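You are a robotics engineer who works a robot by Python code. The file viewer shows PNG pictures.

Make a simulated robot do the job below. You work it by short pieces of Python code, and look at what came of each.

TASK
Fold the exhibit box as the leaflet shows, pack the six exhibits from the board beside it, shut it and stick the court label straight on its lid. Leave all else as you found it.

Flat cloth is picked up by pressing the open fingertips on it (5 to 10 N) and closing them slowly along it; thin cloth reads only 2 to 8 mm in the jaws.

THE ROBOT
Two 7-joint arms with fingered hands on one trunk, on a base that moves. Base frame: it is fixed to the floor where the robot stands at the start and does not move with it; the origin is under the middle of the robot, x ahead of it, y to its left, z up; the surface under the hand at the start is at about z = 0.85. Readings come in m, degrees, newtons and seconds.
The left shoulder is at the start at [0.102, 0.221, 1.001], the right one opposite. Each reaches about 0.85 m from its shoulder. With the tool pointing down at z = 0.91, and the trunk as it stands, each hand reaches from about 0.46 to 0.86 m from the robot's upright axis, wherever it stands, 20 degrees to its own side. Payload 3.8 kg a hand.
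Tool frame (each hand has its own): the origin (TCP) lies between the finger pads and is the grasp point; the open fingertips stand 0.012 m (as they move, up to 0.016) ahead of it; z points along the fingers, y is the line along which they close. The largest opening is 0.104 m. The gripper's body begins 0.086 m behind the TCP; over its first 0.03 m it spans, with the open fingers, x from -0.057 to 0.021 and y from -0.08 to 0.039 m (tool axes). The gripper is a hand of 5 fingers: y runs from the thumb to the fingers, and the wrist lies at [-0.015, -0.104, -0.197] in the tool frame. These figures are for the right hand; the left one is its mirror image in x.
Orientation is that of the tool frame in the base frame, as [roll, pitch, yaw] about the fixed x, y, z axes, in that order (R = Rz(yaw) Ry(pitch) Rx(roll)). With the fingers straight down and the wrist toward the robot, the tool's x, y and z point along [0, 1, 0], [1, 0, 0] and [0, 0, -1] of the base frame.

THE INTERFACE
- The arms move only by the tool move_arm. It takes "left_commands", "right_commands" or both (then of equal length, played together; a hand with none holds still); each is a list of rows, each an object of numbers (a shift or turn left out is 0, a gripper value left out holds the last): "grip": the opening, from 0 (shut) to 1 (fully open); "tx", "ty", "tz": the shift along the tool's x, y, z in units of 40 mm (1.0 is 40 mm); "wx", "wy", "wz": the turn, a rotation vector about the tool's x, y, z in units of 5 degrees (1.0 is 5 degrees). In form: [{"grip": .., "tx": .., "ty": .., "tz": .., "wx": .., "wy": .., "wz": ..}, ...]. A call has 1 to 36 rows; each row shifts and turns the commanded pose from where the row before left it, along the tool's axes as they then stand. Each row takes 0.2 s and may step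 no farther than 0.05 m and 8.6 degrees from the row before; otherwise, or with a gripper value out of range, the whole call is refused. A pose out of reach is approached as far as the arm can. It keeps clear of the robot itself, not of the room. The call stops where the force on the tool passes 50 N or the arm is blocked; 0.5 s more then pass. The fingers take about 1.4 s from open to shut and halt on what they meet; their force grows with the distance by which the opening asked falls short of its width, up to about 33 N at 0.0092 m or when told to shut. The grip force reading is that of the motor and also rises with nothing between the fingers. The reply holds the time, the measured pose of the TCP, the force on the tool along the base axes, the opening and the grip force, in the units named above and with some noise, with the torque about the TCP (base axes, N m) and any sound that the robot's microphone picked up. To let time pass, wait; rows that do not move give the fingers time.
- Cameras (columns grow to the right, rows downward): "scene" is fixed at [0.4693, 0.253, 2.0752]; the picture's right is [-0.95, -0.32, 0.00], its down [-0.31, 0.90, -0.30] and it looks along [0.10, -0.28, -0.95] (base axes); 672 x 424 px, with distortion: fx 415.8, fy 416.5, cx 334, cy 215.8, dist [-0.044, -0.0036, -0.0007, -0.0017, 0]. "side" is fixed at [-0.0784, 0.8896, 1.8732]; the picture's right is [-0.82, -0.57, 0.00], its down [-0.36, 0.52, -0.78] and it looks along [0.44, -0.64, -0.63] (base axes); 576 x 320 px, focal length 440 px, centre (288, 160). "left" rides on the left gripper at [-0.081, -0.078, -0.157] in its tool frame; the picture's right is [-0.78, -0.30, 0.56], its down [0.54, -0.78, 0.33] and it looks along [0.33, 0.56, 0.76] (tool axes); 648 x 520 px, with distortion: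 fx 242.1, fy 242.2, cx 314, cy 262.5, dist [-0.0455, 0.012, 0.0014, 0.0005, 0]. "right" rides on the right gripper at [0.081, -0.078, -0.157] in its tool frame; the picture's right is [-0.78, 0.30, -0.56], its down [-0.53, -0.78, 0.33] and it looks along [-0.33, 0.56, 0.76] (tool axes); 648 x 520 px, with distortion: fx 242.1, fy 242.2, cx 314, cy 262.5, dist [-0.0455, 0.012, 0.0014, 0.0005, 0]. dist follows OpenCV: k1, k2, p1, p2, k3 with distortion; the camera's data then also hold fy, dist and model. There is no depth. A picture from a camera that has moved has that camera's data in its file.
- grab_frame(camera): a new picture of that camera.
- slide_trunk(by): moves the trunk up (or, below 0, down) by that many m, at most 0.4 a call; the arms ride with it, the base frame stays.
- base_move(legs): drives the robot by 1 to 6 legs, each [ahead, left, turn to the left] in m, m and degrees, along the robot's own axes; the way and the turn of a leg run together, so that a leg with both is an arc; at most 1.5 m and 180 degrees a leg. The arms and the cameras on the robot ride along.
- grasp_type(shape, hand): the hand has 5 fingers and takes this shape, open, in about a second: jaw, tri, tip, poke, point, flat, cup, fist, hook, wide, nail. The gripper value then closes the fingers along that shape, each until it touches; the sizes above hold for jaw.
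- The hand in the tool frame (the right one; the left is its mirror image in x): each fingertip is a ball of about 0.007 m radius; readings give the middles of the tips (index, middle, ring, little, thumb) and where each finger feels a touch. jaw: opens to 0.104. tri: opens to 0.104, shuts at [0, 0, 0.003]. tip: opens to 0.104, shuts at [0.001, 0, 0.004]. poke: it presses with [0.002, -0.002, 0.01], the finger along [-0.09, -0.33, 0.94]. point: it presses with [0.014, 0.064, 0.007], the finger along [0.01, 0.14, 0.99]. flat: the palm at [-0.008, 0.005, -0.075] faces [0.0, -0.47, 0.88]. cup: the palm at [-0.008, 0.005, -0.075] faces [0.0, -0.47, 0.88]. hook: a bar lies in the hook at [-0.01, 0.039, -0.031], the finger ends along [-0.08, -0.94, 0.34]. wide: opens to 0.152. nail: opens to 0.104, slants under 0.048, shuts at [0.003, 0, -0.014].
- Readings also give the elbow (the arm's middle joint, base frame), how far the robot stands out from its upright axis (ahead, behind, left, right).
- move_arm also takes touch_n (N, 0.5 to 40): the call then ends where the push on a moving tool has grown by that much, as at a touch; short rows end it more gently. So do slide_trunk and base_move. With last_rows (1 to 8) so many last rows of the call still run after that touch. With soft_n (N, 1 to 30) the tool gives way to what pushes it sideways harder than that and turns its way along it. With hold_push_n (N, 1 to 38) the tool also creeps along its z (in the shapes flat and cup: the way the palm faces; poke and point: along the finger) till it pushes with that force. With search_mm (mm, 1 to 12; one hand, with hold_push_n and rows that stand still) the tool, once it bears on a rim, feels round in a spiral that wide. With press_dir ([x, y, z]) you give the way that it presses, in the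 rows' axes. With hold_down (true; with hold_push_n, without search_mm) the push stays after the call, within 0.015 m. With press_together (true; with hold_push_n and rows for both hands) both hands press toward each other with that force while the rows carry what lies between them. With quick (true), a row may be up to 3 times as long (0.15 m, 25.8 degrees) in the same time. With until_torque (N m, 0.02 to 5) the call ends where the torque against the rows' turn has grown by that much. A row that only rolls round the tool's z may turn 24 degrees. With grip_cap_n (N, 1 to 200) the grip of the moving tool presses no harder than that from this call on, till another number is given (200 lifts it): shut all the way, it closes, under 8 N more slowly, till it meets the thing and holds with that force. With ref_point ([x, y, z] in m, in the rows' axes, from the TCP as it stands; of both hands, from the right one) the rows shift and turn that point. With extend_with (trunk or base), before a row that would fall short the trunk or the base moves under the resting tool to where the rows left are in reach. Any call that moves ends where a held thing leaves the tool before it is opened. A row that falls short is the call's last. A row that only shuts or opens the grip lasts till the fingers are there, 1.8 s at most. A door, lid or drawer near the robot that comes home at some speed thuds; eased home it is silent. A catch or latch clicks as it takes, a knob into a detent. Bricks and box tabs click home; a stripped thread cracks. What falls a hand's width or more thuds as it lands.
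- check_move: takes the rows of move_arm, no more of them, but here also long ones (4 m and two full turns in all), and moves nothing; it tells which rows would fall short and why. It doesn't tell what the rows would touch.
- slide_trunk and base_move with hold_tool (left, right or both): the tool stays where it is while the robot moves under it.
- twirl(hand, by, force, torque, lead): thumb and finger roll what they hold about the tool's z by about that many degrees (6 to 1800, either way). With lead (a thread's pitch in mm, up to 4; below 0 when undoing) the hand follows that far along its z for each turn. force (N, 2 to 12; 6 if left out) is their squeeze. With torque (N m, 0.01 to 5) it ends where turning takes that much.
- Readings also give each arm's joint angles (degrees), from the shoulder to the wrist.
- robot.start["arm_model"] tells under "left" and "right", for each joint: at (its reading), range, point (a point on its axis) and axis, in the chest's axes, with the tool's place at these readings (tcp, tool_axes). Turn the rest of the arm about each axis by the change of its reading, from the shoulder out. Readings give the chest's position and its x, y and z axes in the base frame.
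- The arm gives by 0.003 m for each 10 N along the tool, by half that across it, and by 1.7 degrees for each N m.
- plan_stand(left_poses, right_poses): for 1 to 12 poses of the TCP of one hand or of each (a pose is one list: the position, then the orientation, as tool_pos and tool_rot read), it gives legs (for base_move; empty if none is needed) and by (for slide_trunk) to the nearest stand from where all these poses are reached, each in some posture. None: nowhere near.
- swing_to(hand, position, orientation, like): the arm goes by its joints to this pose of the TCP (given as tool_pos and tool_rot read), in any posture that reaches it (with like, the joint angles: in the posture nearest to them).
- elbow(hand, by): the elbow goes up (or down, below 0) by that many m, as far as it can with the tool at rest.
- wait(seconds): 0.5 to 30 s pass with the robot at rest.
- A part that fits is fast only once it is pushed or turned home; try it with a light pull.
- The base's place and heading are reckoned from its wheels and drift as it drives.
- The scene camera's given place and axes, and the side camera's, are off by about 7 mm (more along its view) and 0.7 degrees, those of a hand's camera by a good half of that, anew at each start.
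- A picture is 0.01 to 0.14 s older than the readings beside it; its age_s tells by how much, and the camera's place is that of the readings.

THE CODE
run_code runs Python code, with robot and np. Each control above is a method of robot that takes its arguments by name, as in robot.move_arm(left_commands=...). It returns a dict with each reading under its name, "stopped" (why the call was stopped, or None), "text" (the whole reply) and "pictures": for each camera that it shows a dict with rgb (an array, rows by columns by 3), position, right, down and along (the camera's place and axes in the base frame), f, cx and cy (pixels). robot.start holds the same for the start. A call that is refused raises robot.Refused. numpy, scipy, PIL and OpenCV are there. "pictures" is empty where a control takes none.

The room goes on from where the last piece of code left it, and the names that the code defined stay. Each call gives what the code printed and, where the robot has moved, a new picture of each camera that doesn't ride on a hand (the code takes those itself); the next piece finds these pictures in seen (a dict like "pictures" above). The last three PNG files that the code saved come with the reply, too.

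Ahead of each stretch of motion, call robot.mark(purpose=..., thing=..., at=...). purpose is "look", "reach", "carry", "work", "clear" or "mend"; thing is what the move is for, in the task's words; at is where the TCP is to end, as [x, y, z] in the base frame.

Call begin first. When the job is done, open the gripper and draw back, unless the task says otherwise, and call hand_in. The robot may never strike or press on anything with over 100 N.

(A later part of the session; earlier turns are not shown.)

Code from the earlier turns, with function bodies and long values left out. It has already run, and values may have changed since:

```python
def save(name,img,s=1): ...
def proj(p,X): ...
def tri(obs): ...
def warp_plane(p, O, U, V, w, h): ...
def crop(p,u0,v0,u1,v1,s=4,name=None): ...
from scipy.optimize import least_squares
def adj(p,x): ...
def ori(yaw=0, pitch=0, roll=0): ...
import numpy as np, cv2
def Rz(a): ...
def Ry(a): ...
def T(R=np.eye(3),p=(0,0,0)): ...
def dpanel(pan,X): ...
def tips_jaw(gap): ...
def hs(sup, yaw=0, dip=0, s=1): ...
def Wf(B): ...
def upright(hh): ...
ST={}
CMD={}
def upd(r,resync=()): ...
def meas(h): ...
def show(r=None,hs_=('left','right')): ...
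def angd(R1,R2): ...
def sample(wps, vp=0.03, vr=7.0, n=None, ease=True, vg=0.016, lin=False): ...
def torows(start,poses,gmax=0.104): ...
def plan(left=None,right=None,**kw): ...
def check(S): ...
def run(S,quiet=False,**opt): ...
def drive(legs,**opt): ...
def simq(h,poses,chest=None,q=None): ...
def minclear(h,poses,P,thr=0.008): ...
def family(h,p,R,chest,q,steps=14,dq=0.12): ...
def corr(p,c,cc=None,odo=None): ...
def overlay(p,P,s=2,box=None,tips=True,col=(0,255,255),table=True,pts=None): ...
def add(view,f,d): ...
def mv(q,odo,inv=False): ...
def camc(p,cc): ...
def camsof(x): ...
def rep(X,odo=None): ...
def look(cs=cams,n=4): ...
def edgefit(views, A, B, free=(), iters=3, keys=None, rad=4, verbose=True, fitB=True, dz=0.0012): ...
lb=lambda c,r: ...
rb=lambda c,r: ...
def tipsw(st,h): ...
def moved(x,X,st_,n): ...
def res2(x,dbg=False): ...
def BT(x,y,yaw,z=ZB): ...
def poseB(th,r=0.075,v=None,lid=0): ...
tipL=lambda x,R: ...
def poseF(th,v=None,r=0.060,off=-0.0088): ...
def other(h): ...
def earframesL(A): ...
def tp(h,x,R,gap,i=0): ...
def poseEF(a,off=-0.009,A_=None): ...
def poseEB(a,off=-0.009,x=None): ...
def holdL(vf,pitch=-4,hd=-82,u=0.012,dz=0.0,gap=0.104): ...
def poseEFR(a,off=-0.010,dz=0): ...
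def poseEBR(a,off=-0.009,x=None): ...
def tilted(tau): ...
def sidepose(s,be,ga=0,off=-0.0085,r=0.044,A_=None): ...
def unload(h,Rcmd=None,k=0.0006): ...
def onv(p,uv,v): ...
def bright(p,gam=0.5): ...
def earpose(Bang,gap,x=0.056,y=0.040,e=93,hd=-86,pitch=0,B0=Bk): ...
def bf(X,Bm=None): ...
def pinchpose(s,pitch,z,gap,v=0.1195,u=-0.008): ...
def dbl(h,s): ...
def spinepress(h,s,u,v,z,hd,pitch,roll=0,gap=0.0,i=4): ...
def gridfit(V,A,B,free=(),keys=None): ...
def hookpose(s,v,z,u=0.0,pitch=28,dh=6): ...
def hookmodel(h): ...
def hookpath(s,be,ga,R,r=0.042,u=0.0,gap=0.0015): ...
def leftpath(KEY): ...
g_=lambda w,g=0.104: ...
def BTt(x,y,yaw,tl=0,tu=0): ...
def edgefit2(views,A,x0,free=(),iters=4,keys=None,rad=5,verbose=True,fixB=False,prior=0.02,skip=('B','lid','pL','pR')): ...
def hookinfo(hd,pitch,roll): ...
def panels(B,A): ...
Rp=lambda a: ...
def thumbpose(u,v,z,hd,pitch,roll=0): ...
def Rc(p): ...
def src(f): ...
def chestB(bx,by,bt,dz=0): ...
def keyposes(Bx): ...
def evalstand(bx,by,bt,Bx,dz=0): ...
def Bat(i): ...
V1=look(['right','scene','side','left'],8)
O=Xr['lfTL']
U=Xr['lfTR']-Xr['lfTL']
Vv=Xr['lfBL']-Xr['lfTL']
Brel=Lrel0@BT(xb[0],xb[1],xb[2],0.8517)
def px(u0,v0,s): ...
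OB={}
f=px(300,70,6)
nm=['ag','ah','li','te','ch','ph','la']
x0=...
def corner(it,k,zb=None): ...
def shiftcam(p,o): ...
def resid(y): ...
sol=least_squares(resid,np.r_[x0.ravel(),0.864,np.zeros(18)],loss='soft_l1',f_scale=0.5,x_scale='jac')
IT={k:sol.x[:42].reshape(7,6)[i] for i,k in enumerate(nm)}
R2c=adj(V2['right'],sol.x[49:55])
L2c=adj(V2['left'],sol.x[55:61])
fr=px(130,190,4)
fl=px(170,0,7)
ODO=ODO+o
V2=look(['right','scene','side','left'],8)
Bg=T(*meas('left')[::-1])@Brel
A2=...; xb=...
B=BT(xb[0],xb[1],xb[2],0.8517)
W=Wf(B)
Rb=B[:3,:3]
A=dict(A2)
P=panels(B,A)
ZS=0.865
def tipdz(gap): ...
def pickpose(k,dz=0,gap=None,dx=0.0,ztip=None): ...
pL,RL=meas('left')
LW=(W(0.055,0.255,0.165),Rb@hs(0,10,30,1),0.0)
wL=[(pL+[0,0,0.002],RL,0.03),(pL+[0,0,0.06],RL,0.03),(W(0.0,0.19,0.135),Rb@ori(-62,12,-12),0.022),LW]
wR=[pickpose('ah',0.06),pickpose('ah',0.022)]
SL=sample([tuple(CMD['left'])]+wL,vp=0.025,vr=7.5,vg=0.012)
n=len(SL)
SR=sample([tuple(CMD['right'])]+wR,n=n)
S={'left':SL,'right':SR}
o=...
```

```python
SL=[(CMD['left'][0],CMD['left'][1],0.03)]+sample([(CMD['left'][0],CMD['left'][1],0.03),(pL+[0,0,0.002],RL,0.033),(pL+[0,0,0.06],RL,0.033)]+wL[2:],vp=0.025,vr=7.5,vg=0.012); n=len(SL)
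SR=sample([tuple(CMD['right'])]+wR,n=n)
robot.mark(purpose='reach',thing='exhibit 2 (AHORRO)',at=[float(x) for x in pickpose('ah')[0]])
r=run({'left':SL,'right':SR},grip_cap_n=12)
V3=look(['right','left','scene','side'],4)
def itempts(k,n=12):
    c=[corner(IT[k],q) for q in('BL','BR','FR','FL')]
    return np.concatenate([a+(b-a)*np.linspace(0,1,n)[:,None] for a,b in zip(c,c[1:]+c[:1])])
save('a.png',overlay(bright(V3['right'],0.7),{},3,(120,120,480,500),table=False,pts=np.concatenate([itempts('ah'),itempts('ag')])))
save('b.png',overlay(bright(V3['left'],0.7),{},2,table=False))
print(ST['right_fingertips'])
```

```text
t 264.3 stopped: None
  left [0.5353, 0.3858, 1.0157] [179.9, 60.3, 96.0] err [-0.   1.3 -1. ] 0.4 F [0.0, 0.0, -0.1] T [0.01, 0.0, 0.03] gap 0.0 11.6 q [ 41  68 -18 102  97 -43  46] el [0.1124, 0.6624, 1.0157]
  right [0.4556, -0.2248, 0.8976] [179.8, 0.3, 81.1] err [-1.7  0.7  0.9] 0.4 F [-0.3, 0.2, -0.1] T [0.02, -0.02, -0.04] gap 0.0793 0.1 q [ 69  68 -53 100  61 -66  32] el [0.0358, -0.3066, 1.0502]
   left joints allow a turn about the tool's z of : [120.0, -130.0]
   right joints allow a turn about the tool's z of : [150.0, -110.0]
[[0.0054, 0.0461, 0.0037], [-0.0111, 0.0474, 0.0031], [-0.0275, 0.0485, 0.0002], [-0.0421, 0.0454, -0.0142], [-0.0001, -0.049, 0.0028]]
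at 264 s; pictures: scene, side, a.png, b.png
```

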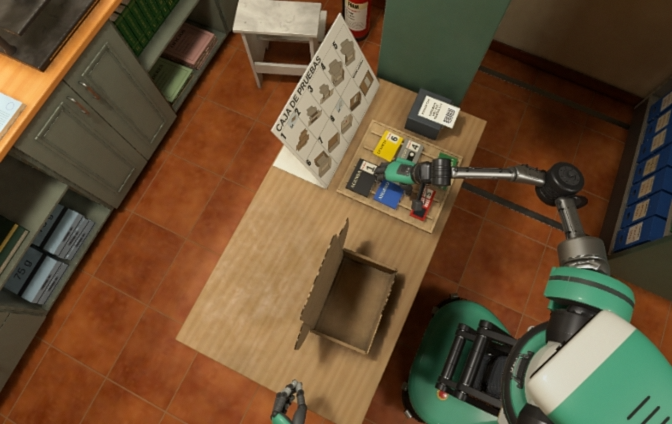

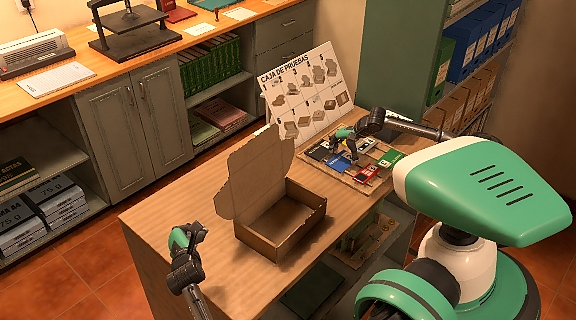

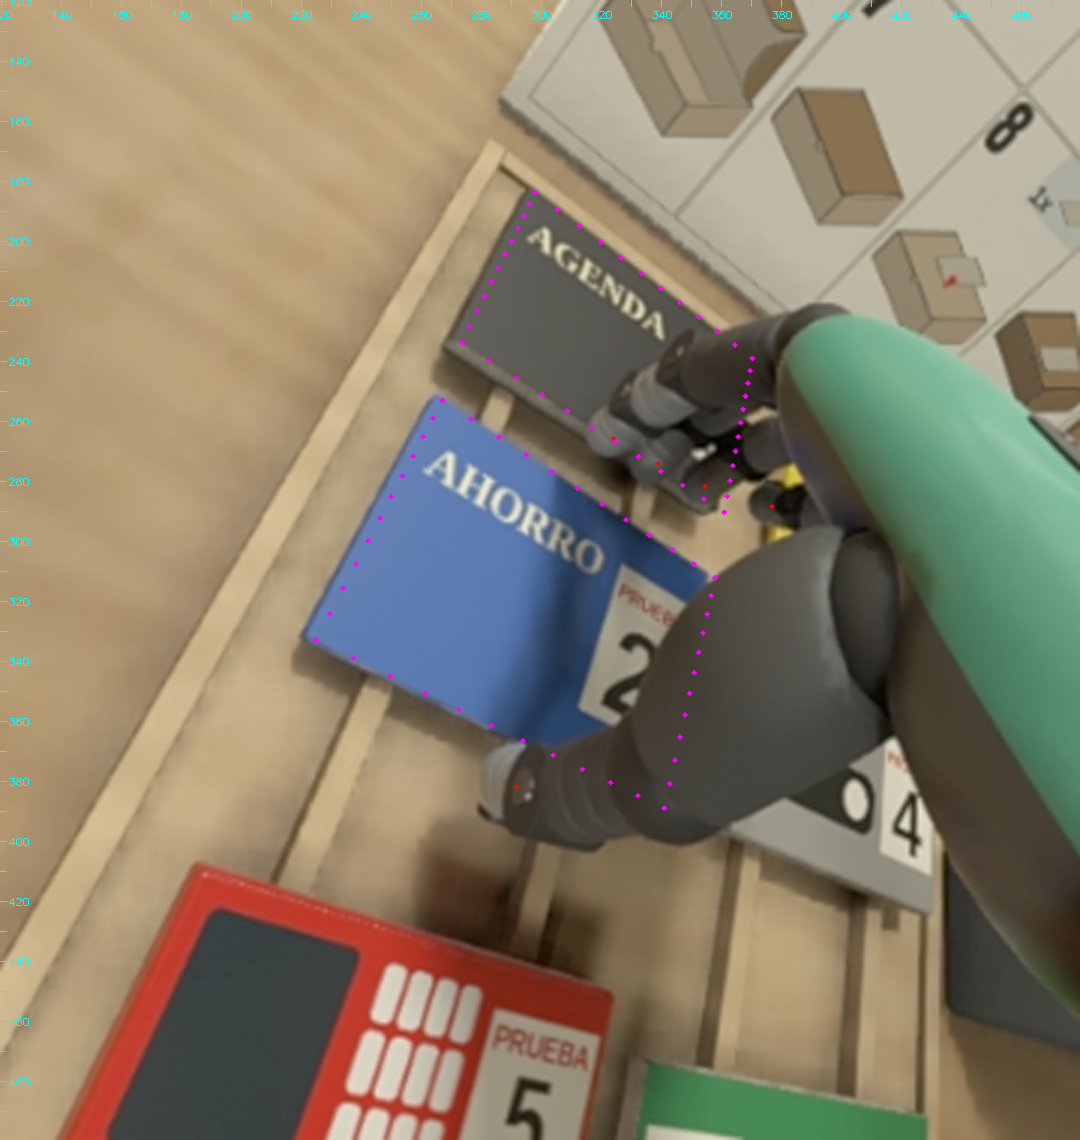

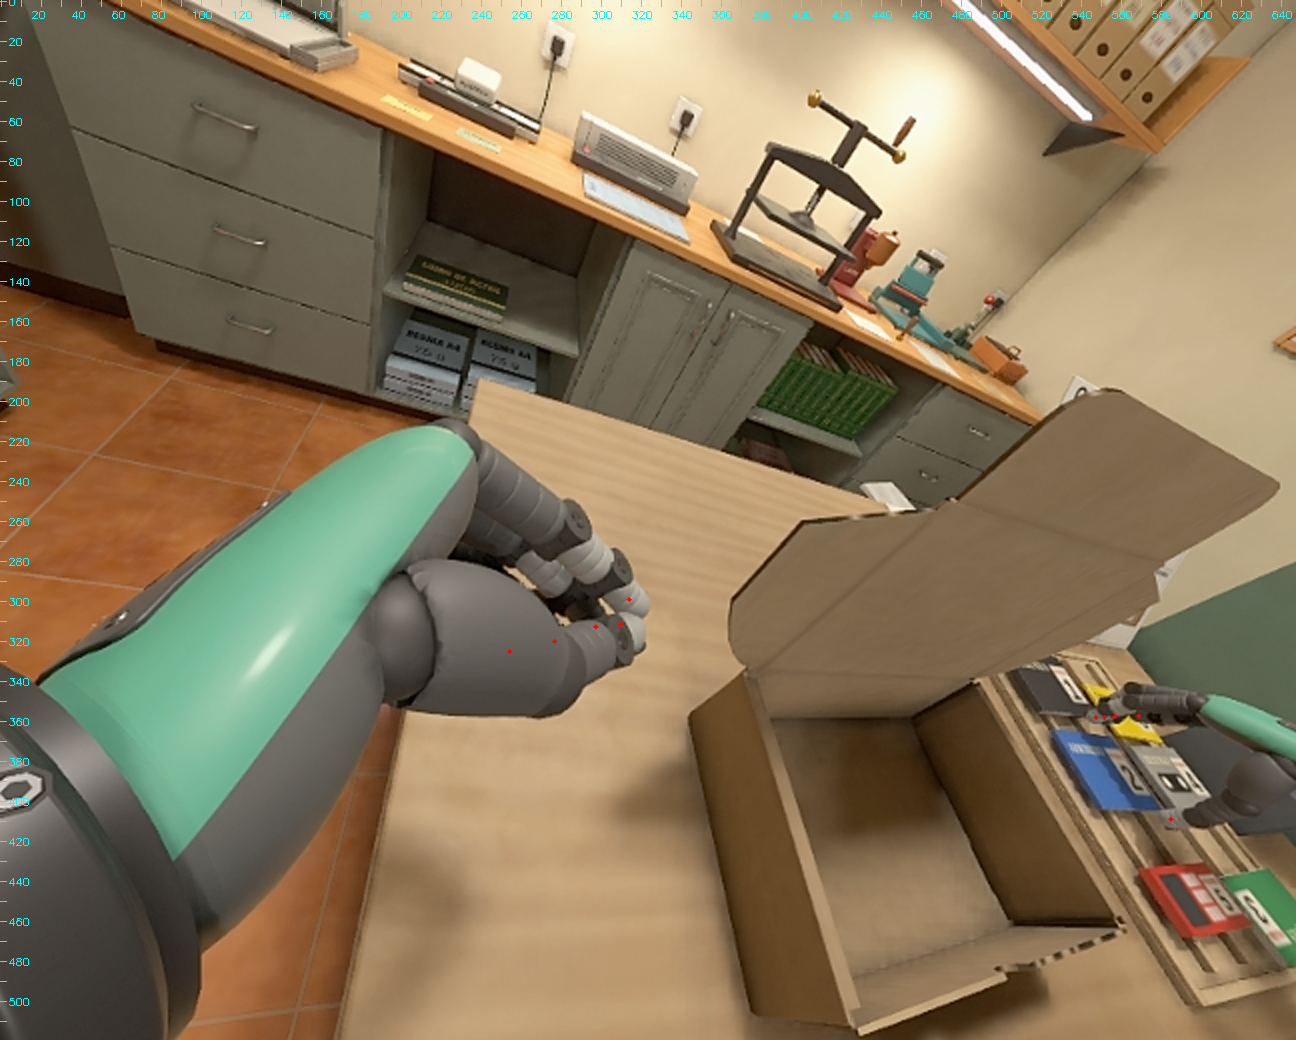

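```python
def tipdz(gap): return 0.003
def tz(h='right'):
    p,R=meas(h); return [None if t is None else np.round(R@np.array(t)+p,4).tolist() for t in ST.get(h+'_touch',[])]
def close(h,cap=12,g=0.0):
    r=robot.move_arm(**{h+'_commands':[dict(grip=g/0.104)]},grip_cap_n=cap); CMD[h][2]=g; ST.clear(); upd(r,(h,) if r['stopped'] else ()); show(r,(h,)); return r
S=plan(right=[pickpose('ah',0.0,dx=0.0005)],vp=0.008)
r=run(S)
if abs(ST['right_force'][2])<2.5:
    close('right',12,IT['ah'][3]-0.02); print(tz())
```

```text
t 265.7 stopped: None
  right [0.457, -0.2248, 0.8743] [179.7, 0.3, 81.1] err [-0.8  0.7  2. ] 0.5 F [-0.5, -0.3, 1.0] T [-0.02, -0.05, 0.01] gap 0.0792 0.2 q [ 67  68 -54  99  59 -63  33] el [0.0332, -0.308, 1.0447]
   right_touch : [None, [-0.01, 0.0587, -0.0011], [-0.0303, 0.0509, 0.0084], None, None]
   right joints allow a turn about the tool's z of : [150.0, -110.0]
t 266.8 stopped: None
  right [0.4567, -0.2247, 0.8743] [179.8, 0.3, 81.1] err [-1.1  0.8  2. ] 0.4 F [-1.0, 0.4, 1.4] T [-0.03, 0.0, -0.02] gap 0.0713 12.1 q [ 67  68 -54  99  59 -63  33] el [0.0332, -0.308, 1.0447]
   left_mean force : [-0.11, -0.32, -0.09]
   right_mean force : [-0.23, -0.21, 1.32]
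   right_touch : [[0.0058, 0.0389, 0.0036], [-0.011, 0.0375, 0.0036], [-0.0287, 0.0402, 0.0033], None, [0.0006, -0.0366, 0.0027]]
   right joints allow a turn about the tool's z of : [150.0, -110.0]
[[0.496, -0.225, 0.8708], [0.4921, -0.2414, 0.8709], [0.492, -0.2593, 0.8713], None, [0.4206, -0.2185, 0.8715]]
at 267 s; pictures: scene, side
```

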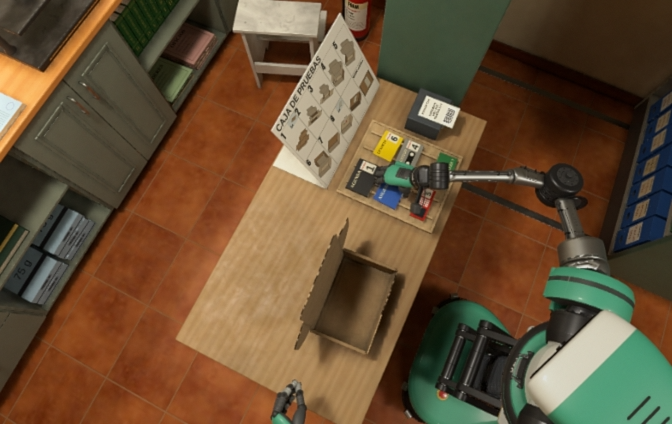

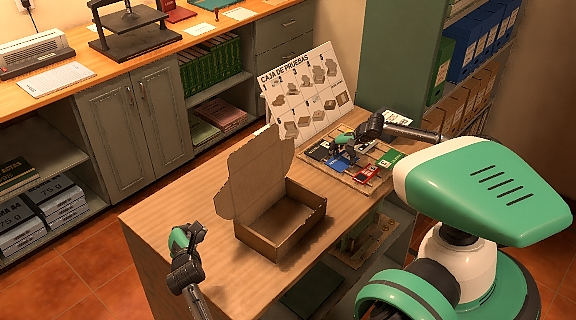

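```python
US=0.005
def putpose(z,gap,dz=0): return (W(US,0.003,z-0.8517+dz),Rb@ori(0),gap)
def carry(zput,stop=0.0):
    p,R,g=CMD['right']
    zt=0.958
    w=[(p+[0,0,0.025],R,g,0.6),(np.array([p[0]*0.7+0.3*0.44,p[1]*0.8+0.2*(-0.03),zt-0.015]),R,g),(W(-0.012,-0.165,zt-0.8517),Rb@ori(-1),g),(W(-0.002,-0.045,zt-0.8517-0.003),Rb@ori(0),g),(W(US,0.002,max(zput+0.035,0.915)-0.8517),Rb@ori(0),g,0.8),putpose(zput,g,0.008)+(0.6,),putpose(zput,g,stop)+(0.2,)]
    return plan(right=w,vp=0.035)
def itemclear(S,k):
    w,l=IT[k][3:5]; out=[]
    pts=np.array([[a,b,0.009] for a in np.linspace(-l/2-0.004,l/2-0.004,9) for b in np.linspace(-w/2,w/2,5)])
    for i,(p,R,g) in enumerate(S['right']):
        X=pts@R.T+p; out.append(min((dpanel(v,X).min(),kk) for kk,v in P.items() if kk!='base'))
    return min(out)
S=carry(0.8635); check(S)
print(minclear('right',[g_(w,0.078) for w in S['right']],P,0.02),itemclear(S,'ah'))
for o in simq('right',S['right'])[::3]: print(o)
```

```text
check 18 rows: every row is in reach
right fingertips at the last pose, as now bent (base frame): [[0.513, 0.141, 0.86], [0.511, 0.124, 0.86], [0.509, 0.107, 0.864], [0.506, 0.092, 0.876], [0.427, 0.141, 0.861]]
[(-2.3, 17, 'base', 'middle_tip'), (-1.6, 17, 'base', 'index_tip'), (-1.1, 17, 'base', 'thumb_tip'), (0.1, 17, 'table', 'middle_tip'), (0.8, 17, 'table', 'index_tip'), (1.3, 17, 'table', 'thumb_tip'), (1.7, 17, 'base', 'ring_tip'), (4.1, 17, 'table', 'ring_tip'), (5.1, 17, 'base', 'middle'), (5.8, 17, 'base', 'index'), (6.1, 17, 'base', 'thumb'), (7.5, 17, 'table', 'middle'), (8.2, 17, 'table', 'index'), (8.5, 17, 'table', 'thumb'), (9.1, 17, 'base', 'ring'), (11.5, 17, 'table', 'ring'), (18.9, 17, 'base', 'little_tip'), (19.1, 16, 'B', 'middle'), (19.8, 16, 'B', 'ring_tip'), (19.9, 16, 'B', 'ring')] (np.float64(0.023009376838283344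), 'pR')
(array([ 67,  68, -54,  99,  60, -64,  32]), np.float64(0.1), np.float64(0.0), array([ 0.03, -0.31,  1.05]))
(array([ 74,  65, -52, 105,  61, -76,  36]), np.float64(0.0), np.float64(0.0), array([ 0.05, -0.3 ,  1.06]))
(array([ 78,  55, -55, 112,  55, -85,  47]), np.float64(0.0), np.float64(0.0), array([ 0.1 , -0.28,  1.05]))
(array([ 82,  39, -60, 110,  49, -92,  56]), np.float64(0.0), np.float64(0.0), array([ 0.16, -0.22,  1.04]))
(array([ 84,  24, -66, 101,  43, -93,  62]), np.float64(0.0), np.float64(0.0), array([ 0.2 , -0.16,  1.03]))
(array([ 79,  22, -71,  99,  37, -87,  65]), np.float64(0.0), np.float64(0.0), array([ 0.2 , -0.15,  1.01]))
at 267 s; pictures: scene, side
```

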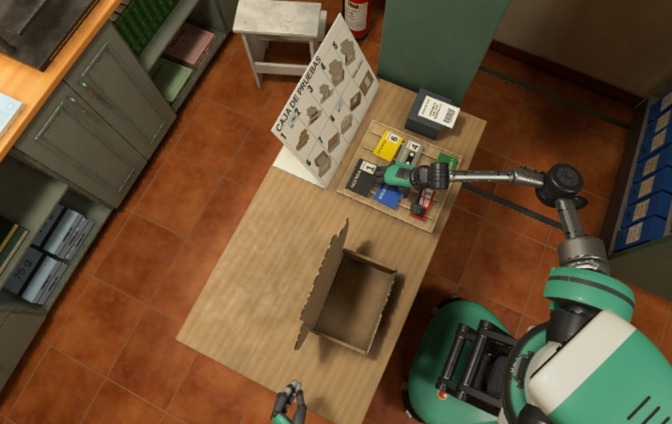

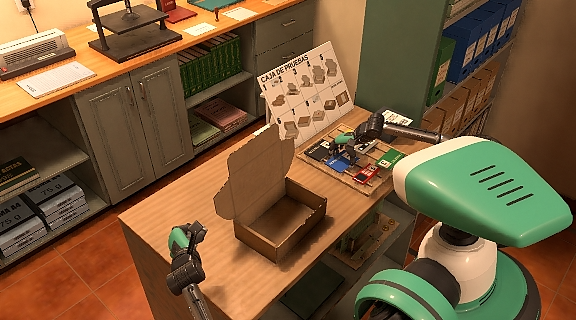

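```python
robot.mark(purpose='carry',thing='exhibit 2 (AHORRO)',at=[float(x) for x in putpose(0.8635,0)[0]])
r=run(S); print(tz())
V3=look(['right','left'],2)
save('a.png',np.hstack([crop(bright(V3['right'],0.6),140,130,480,470,2),crop(bright(V3['left'],0.6),330,300,560,520,680/220)[:680]]))
```

```text
t 270.6 stopped: None
  right [0.4697, 0.1383, 0.8649] [179.7, 0.0, 86.5] err [0.5 2.1 1.4] 0.4 F [0.8, 0.3, 3.5] T [-0.03, 0.0, 0.03] gap 0.0709 12.5 q [ 78  23 -72  99  36 -86  65] el [0.1943, -0.1494, 1.0087]
   right_touch : [[0.0055, 0.0391, 0.0047], [-0.0099, 0.0398, 0.0062], [-0.0268, 0.0385, 0.0028], None, [0.0007, -0.0383, 0.0044]]
   right joints allow a turn about the tool's z of : [110.0, -140.0]
[[0.5091, 0.1414, 0.8604], [0.5089, 0.126, 0.8589], [0.5065, 0.1092, 0.8623], None, [0.4315, 0.1413, 0.8603]]
at 271 s; pictures: scene, side, a.png
```

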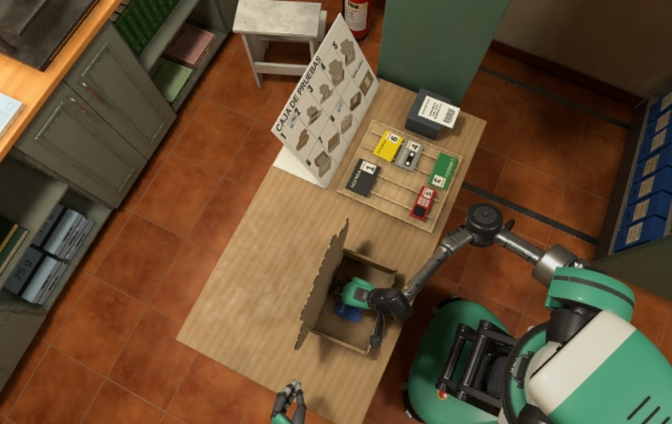

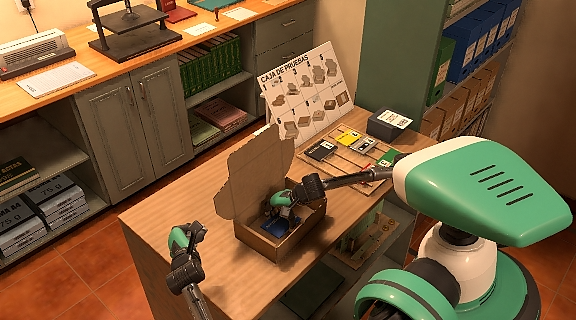

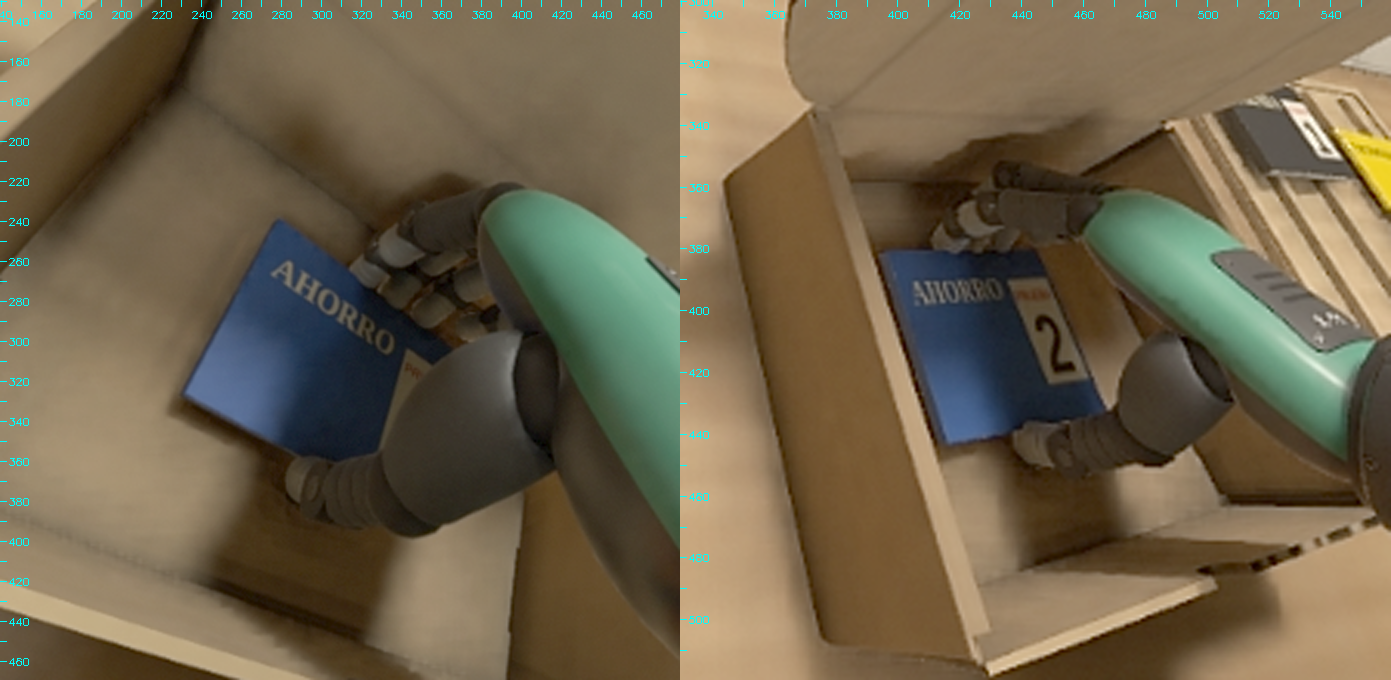

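```python
def back(k,wheld,extra=(),gap=None,zt=0.958,final=None):
    p,R,g=CMD['right']; go=wheld+0.010; pk=final or pickpose(k,0,ztip=0.8698); gk=pk[2] if gap is None else gap
    first=[(p+[0,0,0.001],R,go),(p+[0,0,0.002],R,go)]
    w=[(p+[0,0,0.03],R,go,0.6),(W(-0.002,-0.04,zt-0.8517-0.006),Rb@ori(0),go),(W(-0.014,-0.165,zt-0.8517),Rb@ori(-1),gk),(pk[0]*[0.85,0.9,0]+[0.15*0.44,0.1*-0.03,0.935],pk[1],gk),(pk[0]+[0,0,0.02],pk[1],gk,0.7),(pk[0]+[0,0,0.006],pk[1],gk,0.35),(pk[0],pk[1],gk,0.2)]+list(extra)
    return {'right':first+sample([first[-1]]+w,vp=0.037)}
S=back('ag',0.0735); check(S)
print(minclear('right',S['right'][2:],P,0.018))
robot.mark(purpose='reach',thing='exhibit 1 (AGENDA)',at=[float(x) for x in S['right'][-1][0]])
r=run(S); print(tz())
if abs(ST['right_force'][2])<4 and not r['stopped']:
    close('right',12,IT['ag'][3]-0.02); print(tz())
V3=look(['right','left'],2)
save('a.png',np.hstack([crop(bright(V3['right'],0.6),140,130,480,470,2),crop(bright(V3['left'],0.6),330,300,560,520,680/220)[:680]]))
save('b.png',warp_plane(V3['right'],O-0.05*U+0.4*Vv,U*1.1,Vv*0.7,1400,640))
```

```text
check 20 rows: every row is in reach
right fingertips at the last pose, as now bent (base frame): [[0.594, -0.233, 0.87], [0.592, -0.249, 0.87], [0.59, -0.266, 0.874], [0.586, -0.281, 0.886], [0.508, -0.229, 0.87]]
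[(7.9, 0, 'base', 'middle_tip'), (8.7, 0, 'base', 'index_tip'), (9.2, 0, 'base', 'thumb_tip'), (9.5, 17, 'table', 'middle_tip'), (10.3, 17, 'table', 'index_tip'), (10.8, 17, 'table', 'thumb_tip'), (11.9, 0, 'base', 'ring_tip'), (13.5, 17, 'table', 'ring_tip'), (15.4, 0, 'base', 'middle'), (16.0, 0, 'base', 'index'), (16.4, 0, 'base', 'thumb'), (17.0, 17, 'table', 'middle'), (17.4, 0, 'B', 'ring_tip'), (17.6, 17, 'table', 'index'), (17.8, 0, 'B', 'ring'), (18.0, 17, 'table', 'thumb')]
t 275.7 stopped: None
  right [0.5499, -0.2336, 0.8732] [179.9, 0.1, 83.7] err [-1.5  1.3  0.4] 0.3 F [0.2, 0.3, 0.5] T [0.0, -0.02, 0.0] gap 0.0806 0.0 q [ 76  49 -56  71  60 -63  17] el [0.1171, -0.2621, 1.0336]
   right joints allow a turn about the tool's z of : [90.0, -50.0]
[]
t 276.8 stopped: None
  right [0.5499, -0.2336, 0.8732] [-180.0, 0.1, 83.7] err [-1.5  1.3  0.4] 0.3 F [-0.5, 0.4, -0.3] T [-0.01, 0.04, 0.0] gap 0.0712 11.4 q [ 76  49 -56  71  60 -63  17] el [0.1171, -0.2621, 1.0336]
   left_mean force : [-0.18, -0.05, -0.02]
   right_mean force : [-0.3, -0.24, 0.0]
   right_touch : [[0.0058, 0.0375, 0.0042], [-0.0108, 0.0368, 0.0041], [-0.0274, 0.0371, -0.0004], None, [0.0007, -0.0376, 0.0029]]
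   right joints allow a turn about the tool's z of : [90.0, -50.0]
[[0.5878, -0.232, 0.869], [0.5853, -0.2484, 0.8691], [0.5838, -0.2649, 0.8736], None, [0.5126, -0.2288, 0.8703]]
at 277 s; pictures: scene, side, a.png, b.png
```

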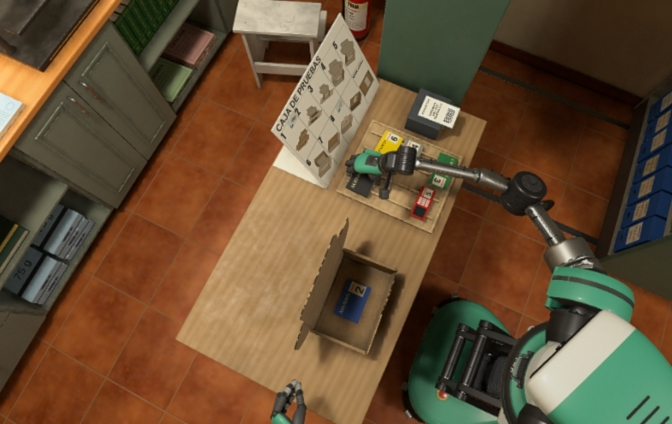

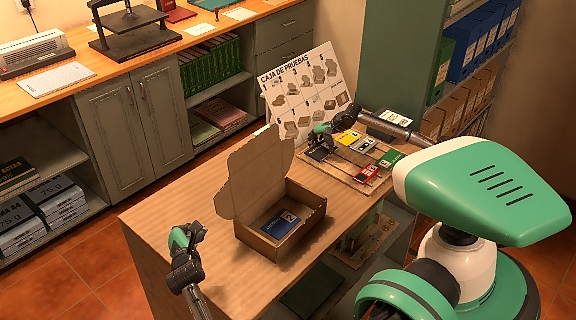

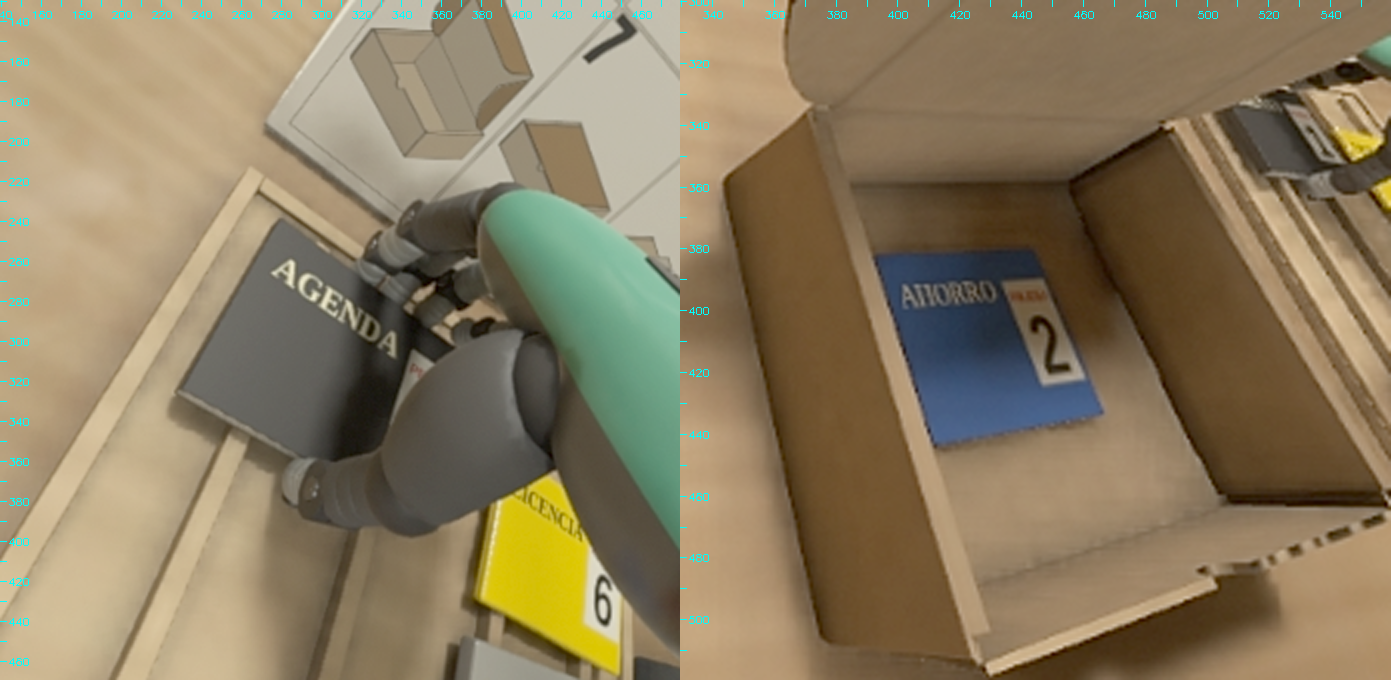

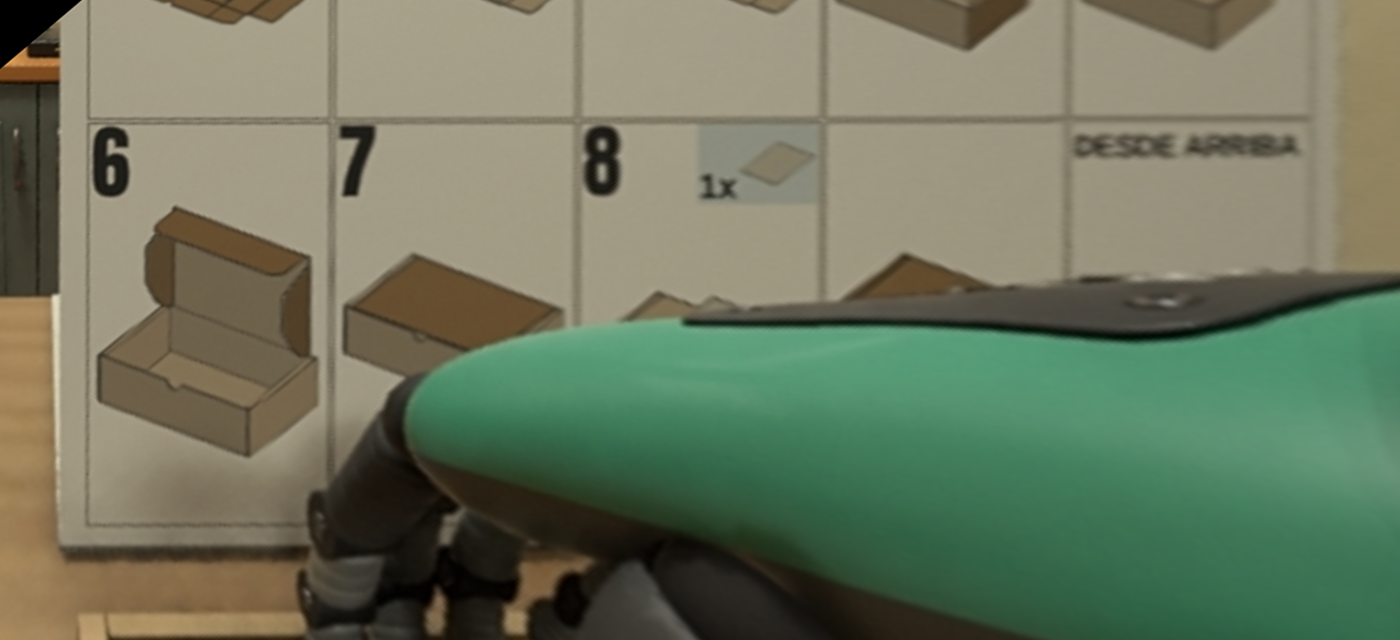

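```python
def carry(zput,stop=0.0):
    p,R,g=CMD['right']; zt=0.958
    w=[(p+[0,0,0.025],R,g,0.6),(np.array([p[0]*0.45+0.55*0.44,p[1]*0.7+0.3*(-0.03),zt-0.012]),R,g),(W(-0.012,-0.165,zt-0.8517),Rb@ori(-1),g),(W(-0.002,-0.045,zt-0.8517-0.003),Rb@ori(0),g),(W(US,0.002,max(zput+0.03,0.915)-0.8517),Rb@ori(0),g,0.8),putpose(zput,g,0.008)+(0.6,),putpose(zput,g,stop)+(0.2,)]
    return plan(right=w,vp=0.035)
def docarry(k,name,zput):
    S=carry(zput); c=check(S)
    mc=[m for m in minclear('right',[g_(w,IT[k][3]+0.004) for w in S['right']],P,0.015) if m[2] not in('base','table')]; ic=itemclear(S,k); print(mc,ic)
    if mc or ic[0]<0.012 or 'every row' not in c['text']: return None
    robot.mark(purpose='carry',thing=name,at=[float(x) for x in putpose(zput,0)[0]])
    r=run(S); print(tz()); return r
def peek():
    global V3
    V3=look(['right','left'],2)
    save('a.png',np.hstack([crop(bright(V3['right'],0.6),140,130,480,470,2),crop(bright(V3['left'],0.6),330,300,560,520,680/220)[:680]]))
r=docarry('ag','exhibit 1 (AGENDA)',0.8672); peek()
```

```text
check 19 rows: every row is in reach
right fingertips at the last pose, as now bent (base frame): [[0.512, 0.141, 0.863], [0.51, 0.124, 0.863], [0.508, 0.107, 0.867], [0.502, 0.093, 0.878], [0.426, 0.141, 0.864]]
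[] (np.float64(0.023101006251833086), 'pR')
t 281.0 stopped: None
  right [0.4676, 0.1387, 0.8674] [-179.9, 0.2, 86.3] err [-1.6  2.5  0.2] 0.2 F [0.0, 0.3, 0.6] T [0.01, -0.02, 0.0] gap 0.0696 11.8 q [ 79  22 -72  98  37 -87  66] el [0.1983, -0.1448, 1.0097]
   right_touch : [[0.0064, 0.0373, 0.0041], [-0.0104, 0.0375, 0.0046], [-0.027, 0.0369, 0.0005], None, [-0.0002, -0.0381, 0.0031]]
   right joints allow a turn about the tool's z of : [110.0, -140.0]
[[0.5052, 0.1427, 0.8632], [0.5043, 0.1259, 0.8628], [0.5027, 0.1094, 0.8669], None, [0.4296, 0.1409, 0.8644]]
at 281 s; pictures: scene, side, a.png
```

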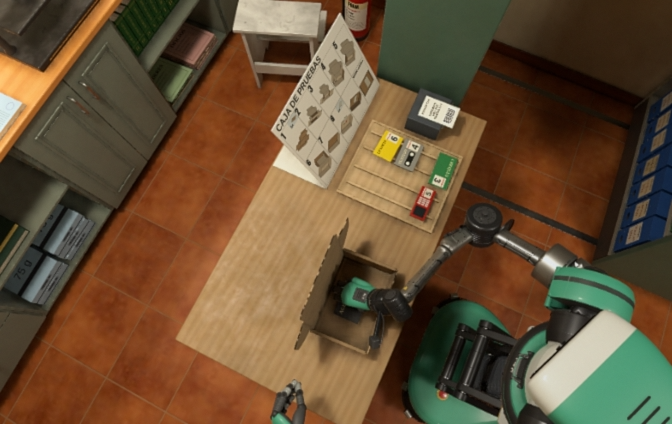

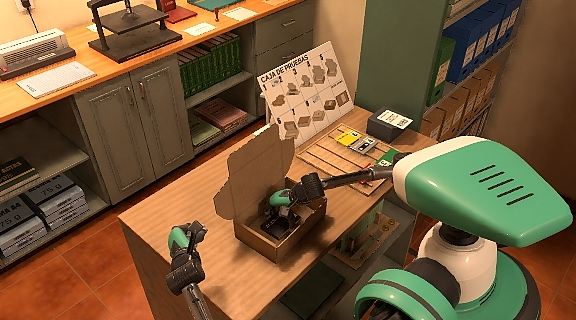

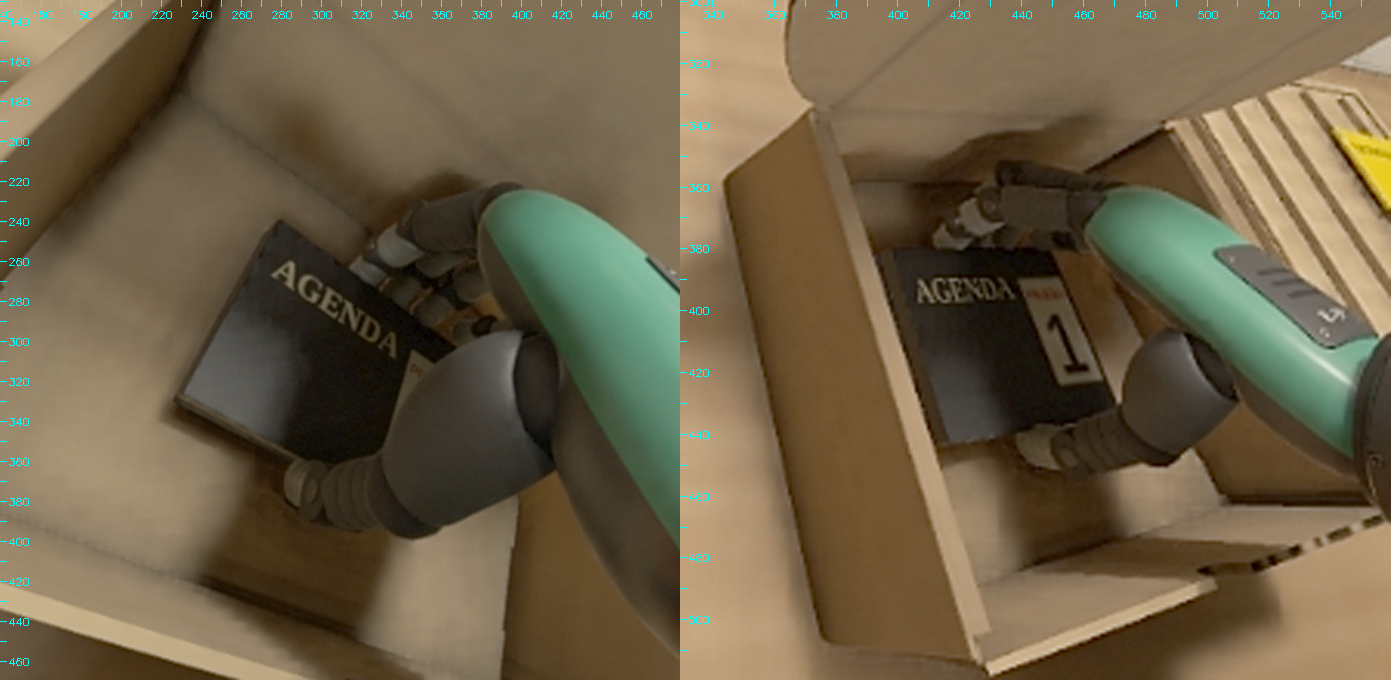

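```python
w_=IT['te'][3]
fin=pickpose('te',0,gap=w_+0.024,dx=-0.0115,ztip=0.879)
S=back('te',0.073,final=fin); check(S)
print(minclear('right',S['right'][2:],P,0.012))
robot.mark(purpose='reach',thing='exhibit 4 (cassette)',at=[float(x) for x in fin[0]])
r=run(S); print(tz()); peek()
p_,R_=meas('right'); print(np.round(np.array(ST['right_fingertips'])@R_.T+p_,4))
```

```text
check 22 rows: every row is in reach
right fingertips at the last pose, as now bent (base frame): [[0.466, -0.35, 0.879], [0.464, -0.366, 0.879], [0.462, -0.382, 0.883], [0.456, -0.397, 0.894], [0.381, -0.346, 0.88]]
[(11.7, 0, 'base', 'middle_tip')]
t 285.8 stopped: None
  right [0.4234, -0.3513, 0.8831] [-179.9, 0.0, 83.7] err [-1.2  0.8  1.1] 0.3 F [0.1, 0.1, 0.8] T [0.0, -0.03, -0.01] gap 0.0875 0.1 q [ 67  79 -54  87  79 -55   7] el [-0.0089, -0.3204, 1.0719]
   right joints allow a turn about the tool's z of : [140.0, -70.0]
[]
[[ 0.4738 -0.3509  0.8793]
 [ 0.4723 -0.3682  0.8786]
 [ 0.4705 -0.3851  0.8831]
 [ 0.4698 -0.3991  0.899 ]
 [ 0.3715 -0.3454  0.8809]]
at 286 s; pictures: scene, side, a.png
```

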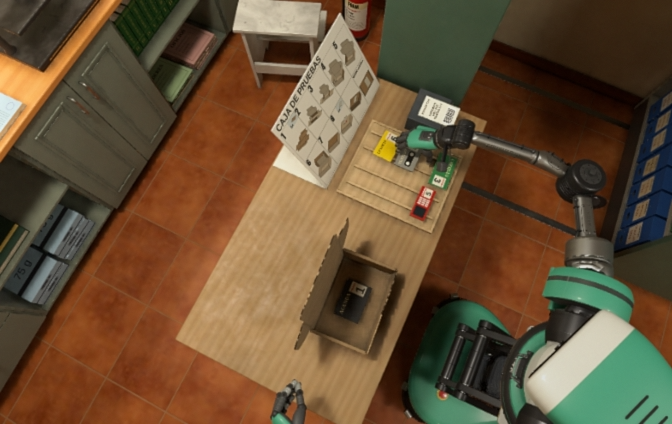

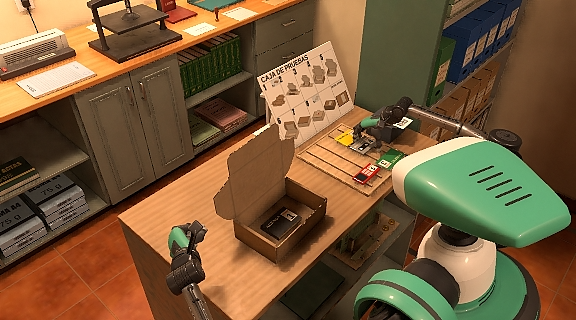

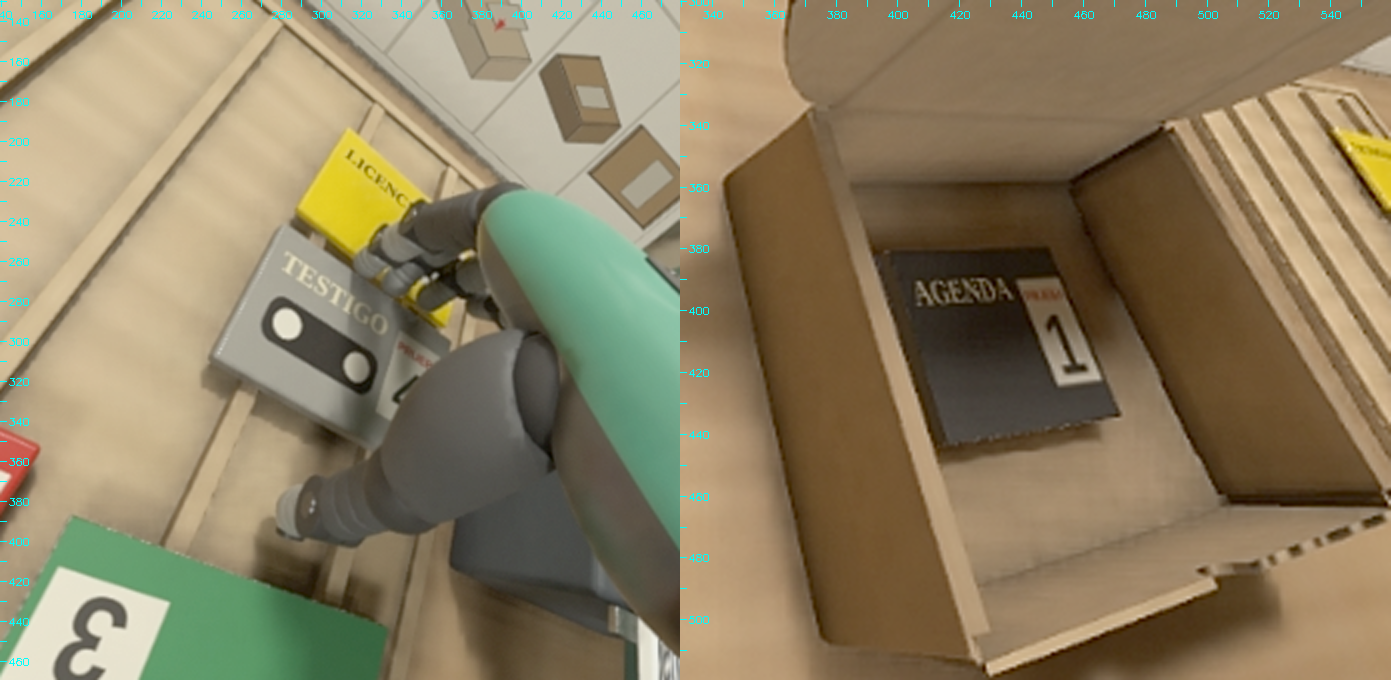

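```python
Vleaf=look(['right'],8)['right']
save('b.png',warp_plane(Vleaf,O+0.35*U+0.55*Vv,U*0.7,Vv*0.5,1400,720))
p,R,g=CMD['right']
w=[(p+[0,0,-0.0015],R,w_+0.018),(p+[0,0,-0.002],R,w_+0.011),(p+[0,0,-0.003],R,w_+0.006),(p+[0,0,-0.006],R,w_+0.006),(p+[0,0,-0.0085],R,w_+0.006)]
r=run({'right':w}); print(tz())
if abs(ST['right_force'][2])<4 and not r['stopped']:
    close('right',12,w_-0.02); print(tz())
peek()
```

```text
t 287.8 stopped: None
  right [0.4227, -0.3504, 0.8749] [-179.8, 0.0, 83.7] err [-1.9  1.7  1.4] 0.3 F [0.0, 0.7, 0.6] T [-0.01, 0.01, -0.02] gap 0.0709 0.1 q [ 66  78 -55  87  79 -54   8] el [-0.0099, -0.3214, 1.0709]
   right joints allow a turn about the tool's z of : [140.0, -70.0]
[]
t 289.1 stopped: None
  right [0.4229, -0.3504, 0.8745] [-179.8, 0.0, 83.7] err [-1.7  1.7  1. ] 0.3 F [-0.4, 0.0, -0.3] T [0.04, -0.01, -0.02] gap 0.0581 12.4 q [ 66  78 -55  87  79 -54   8] el [-0.0099, -0.3214, 1.0709]
   left_mean force : [0.02, -0.06, 0.11]
   right_mean force : [-0.02, -0.05, 0.36]
   right_touch : [[0.0061, 0.0303, 0.0044], [-0.0111, 0.0301, 0.0038], [-0.0273, 0.0305, 0.0006], None, [0.0006, -0.0341, 0.0029]]
   right joints allow a turn about the tool's z of : [140.0, -70.0]
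[[0.4537, -0.3477, 0.87], [0.4516, -0.3647, 0.8706], [0.4502, -0.3809, 0.8738], None, [0.3891, -0.3461, 0.8717]]
at 289 s; pictures: scene, side, b.png, a.png
```

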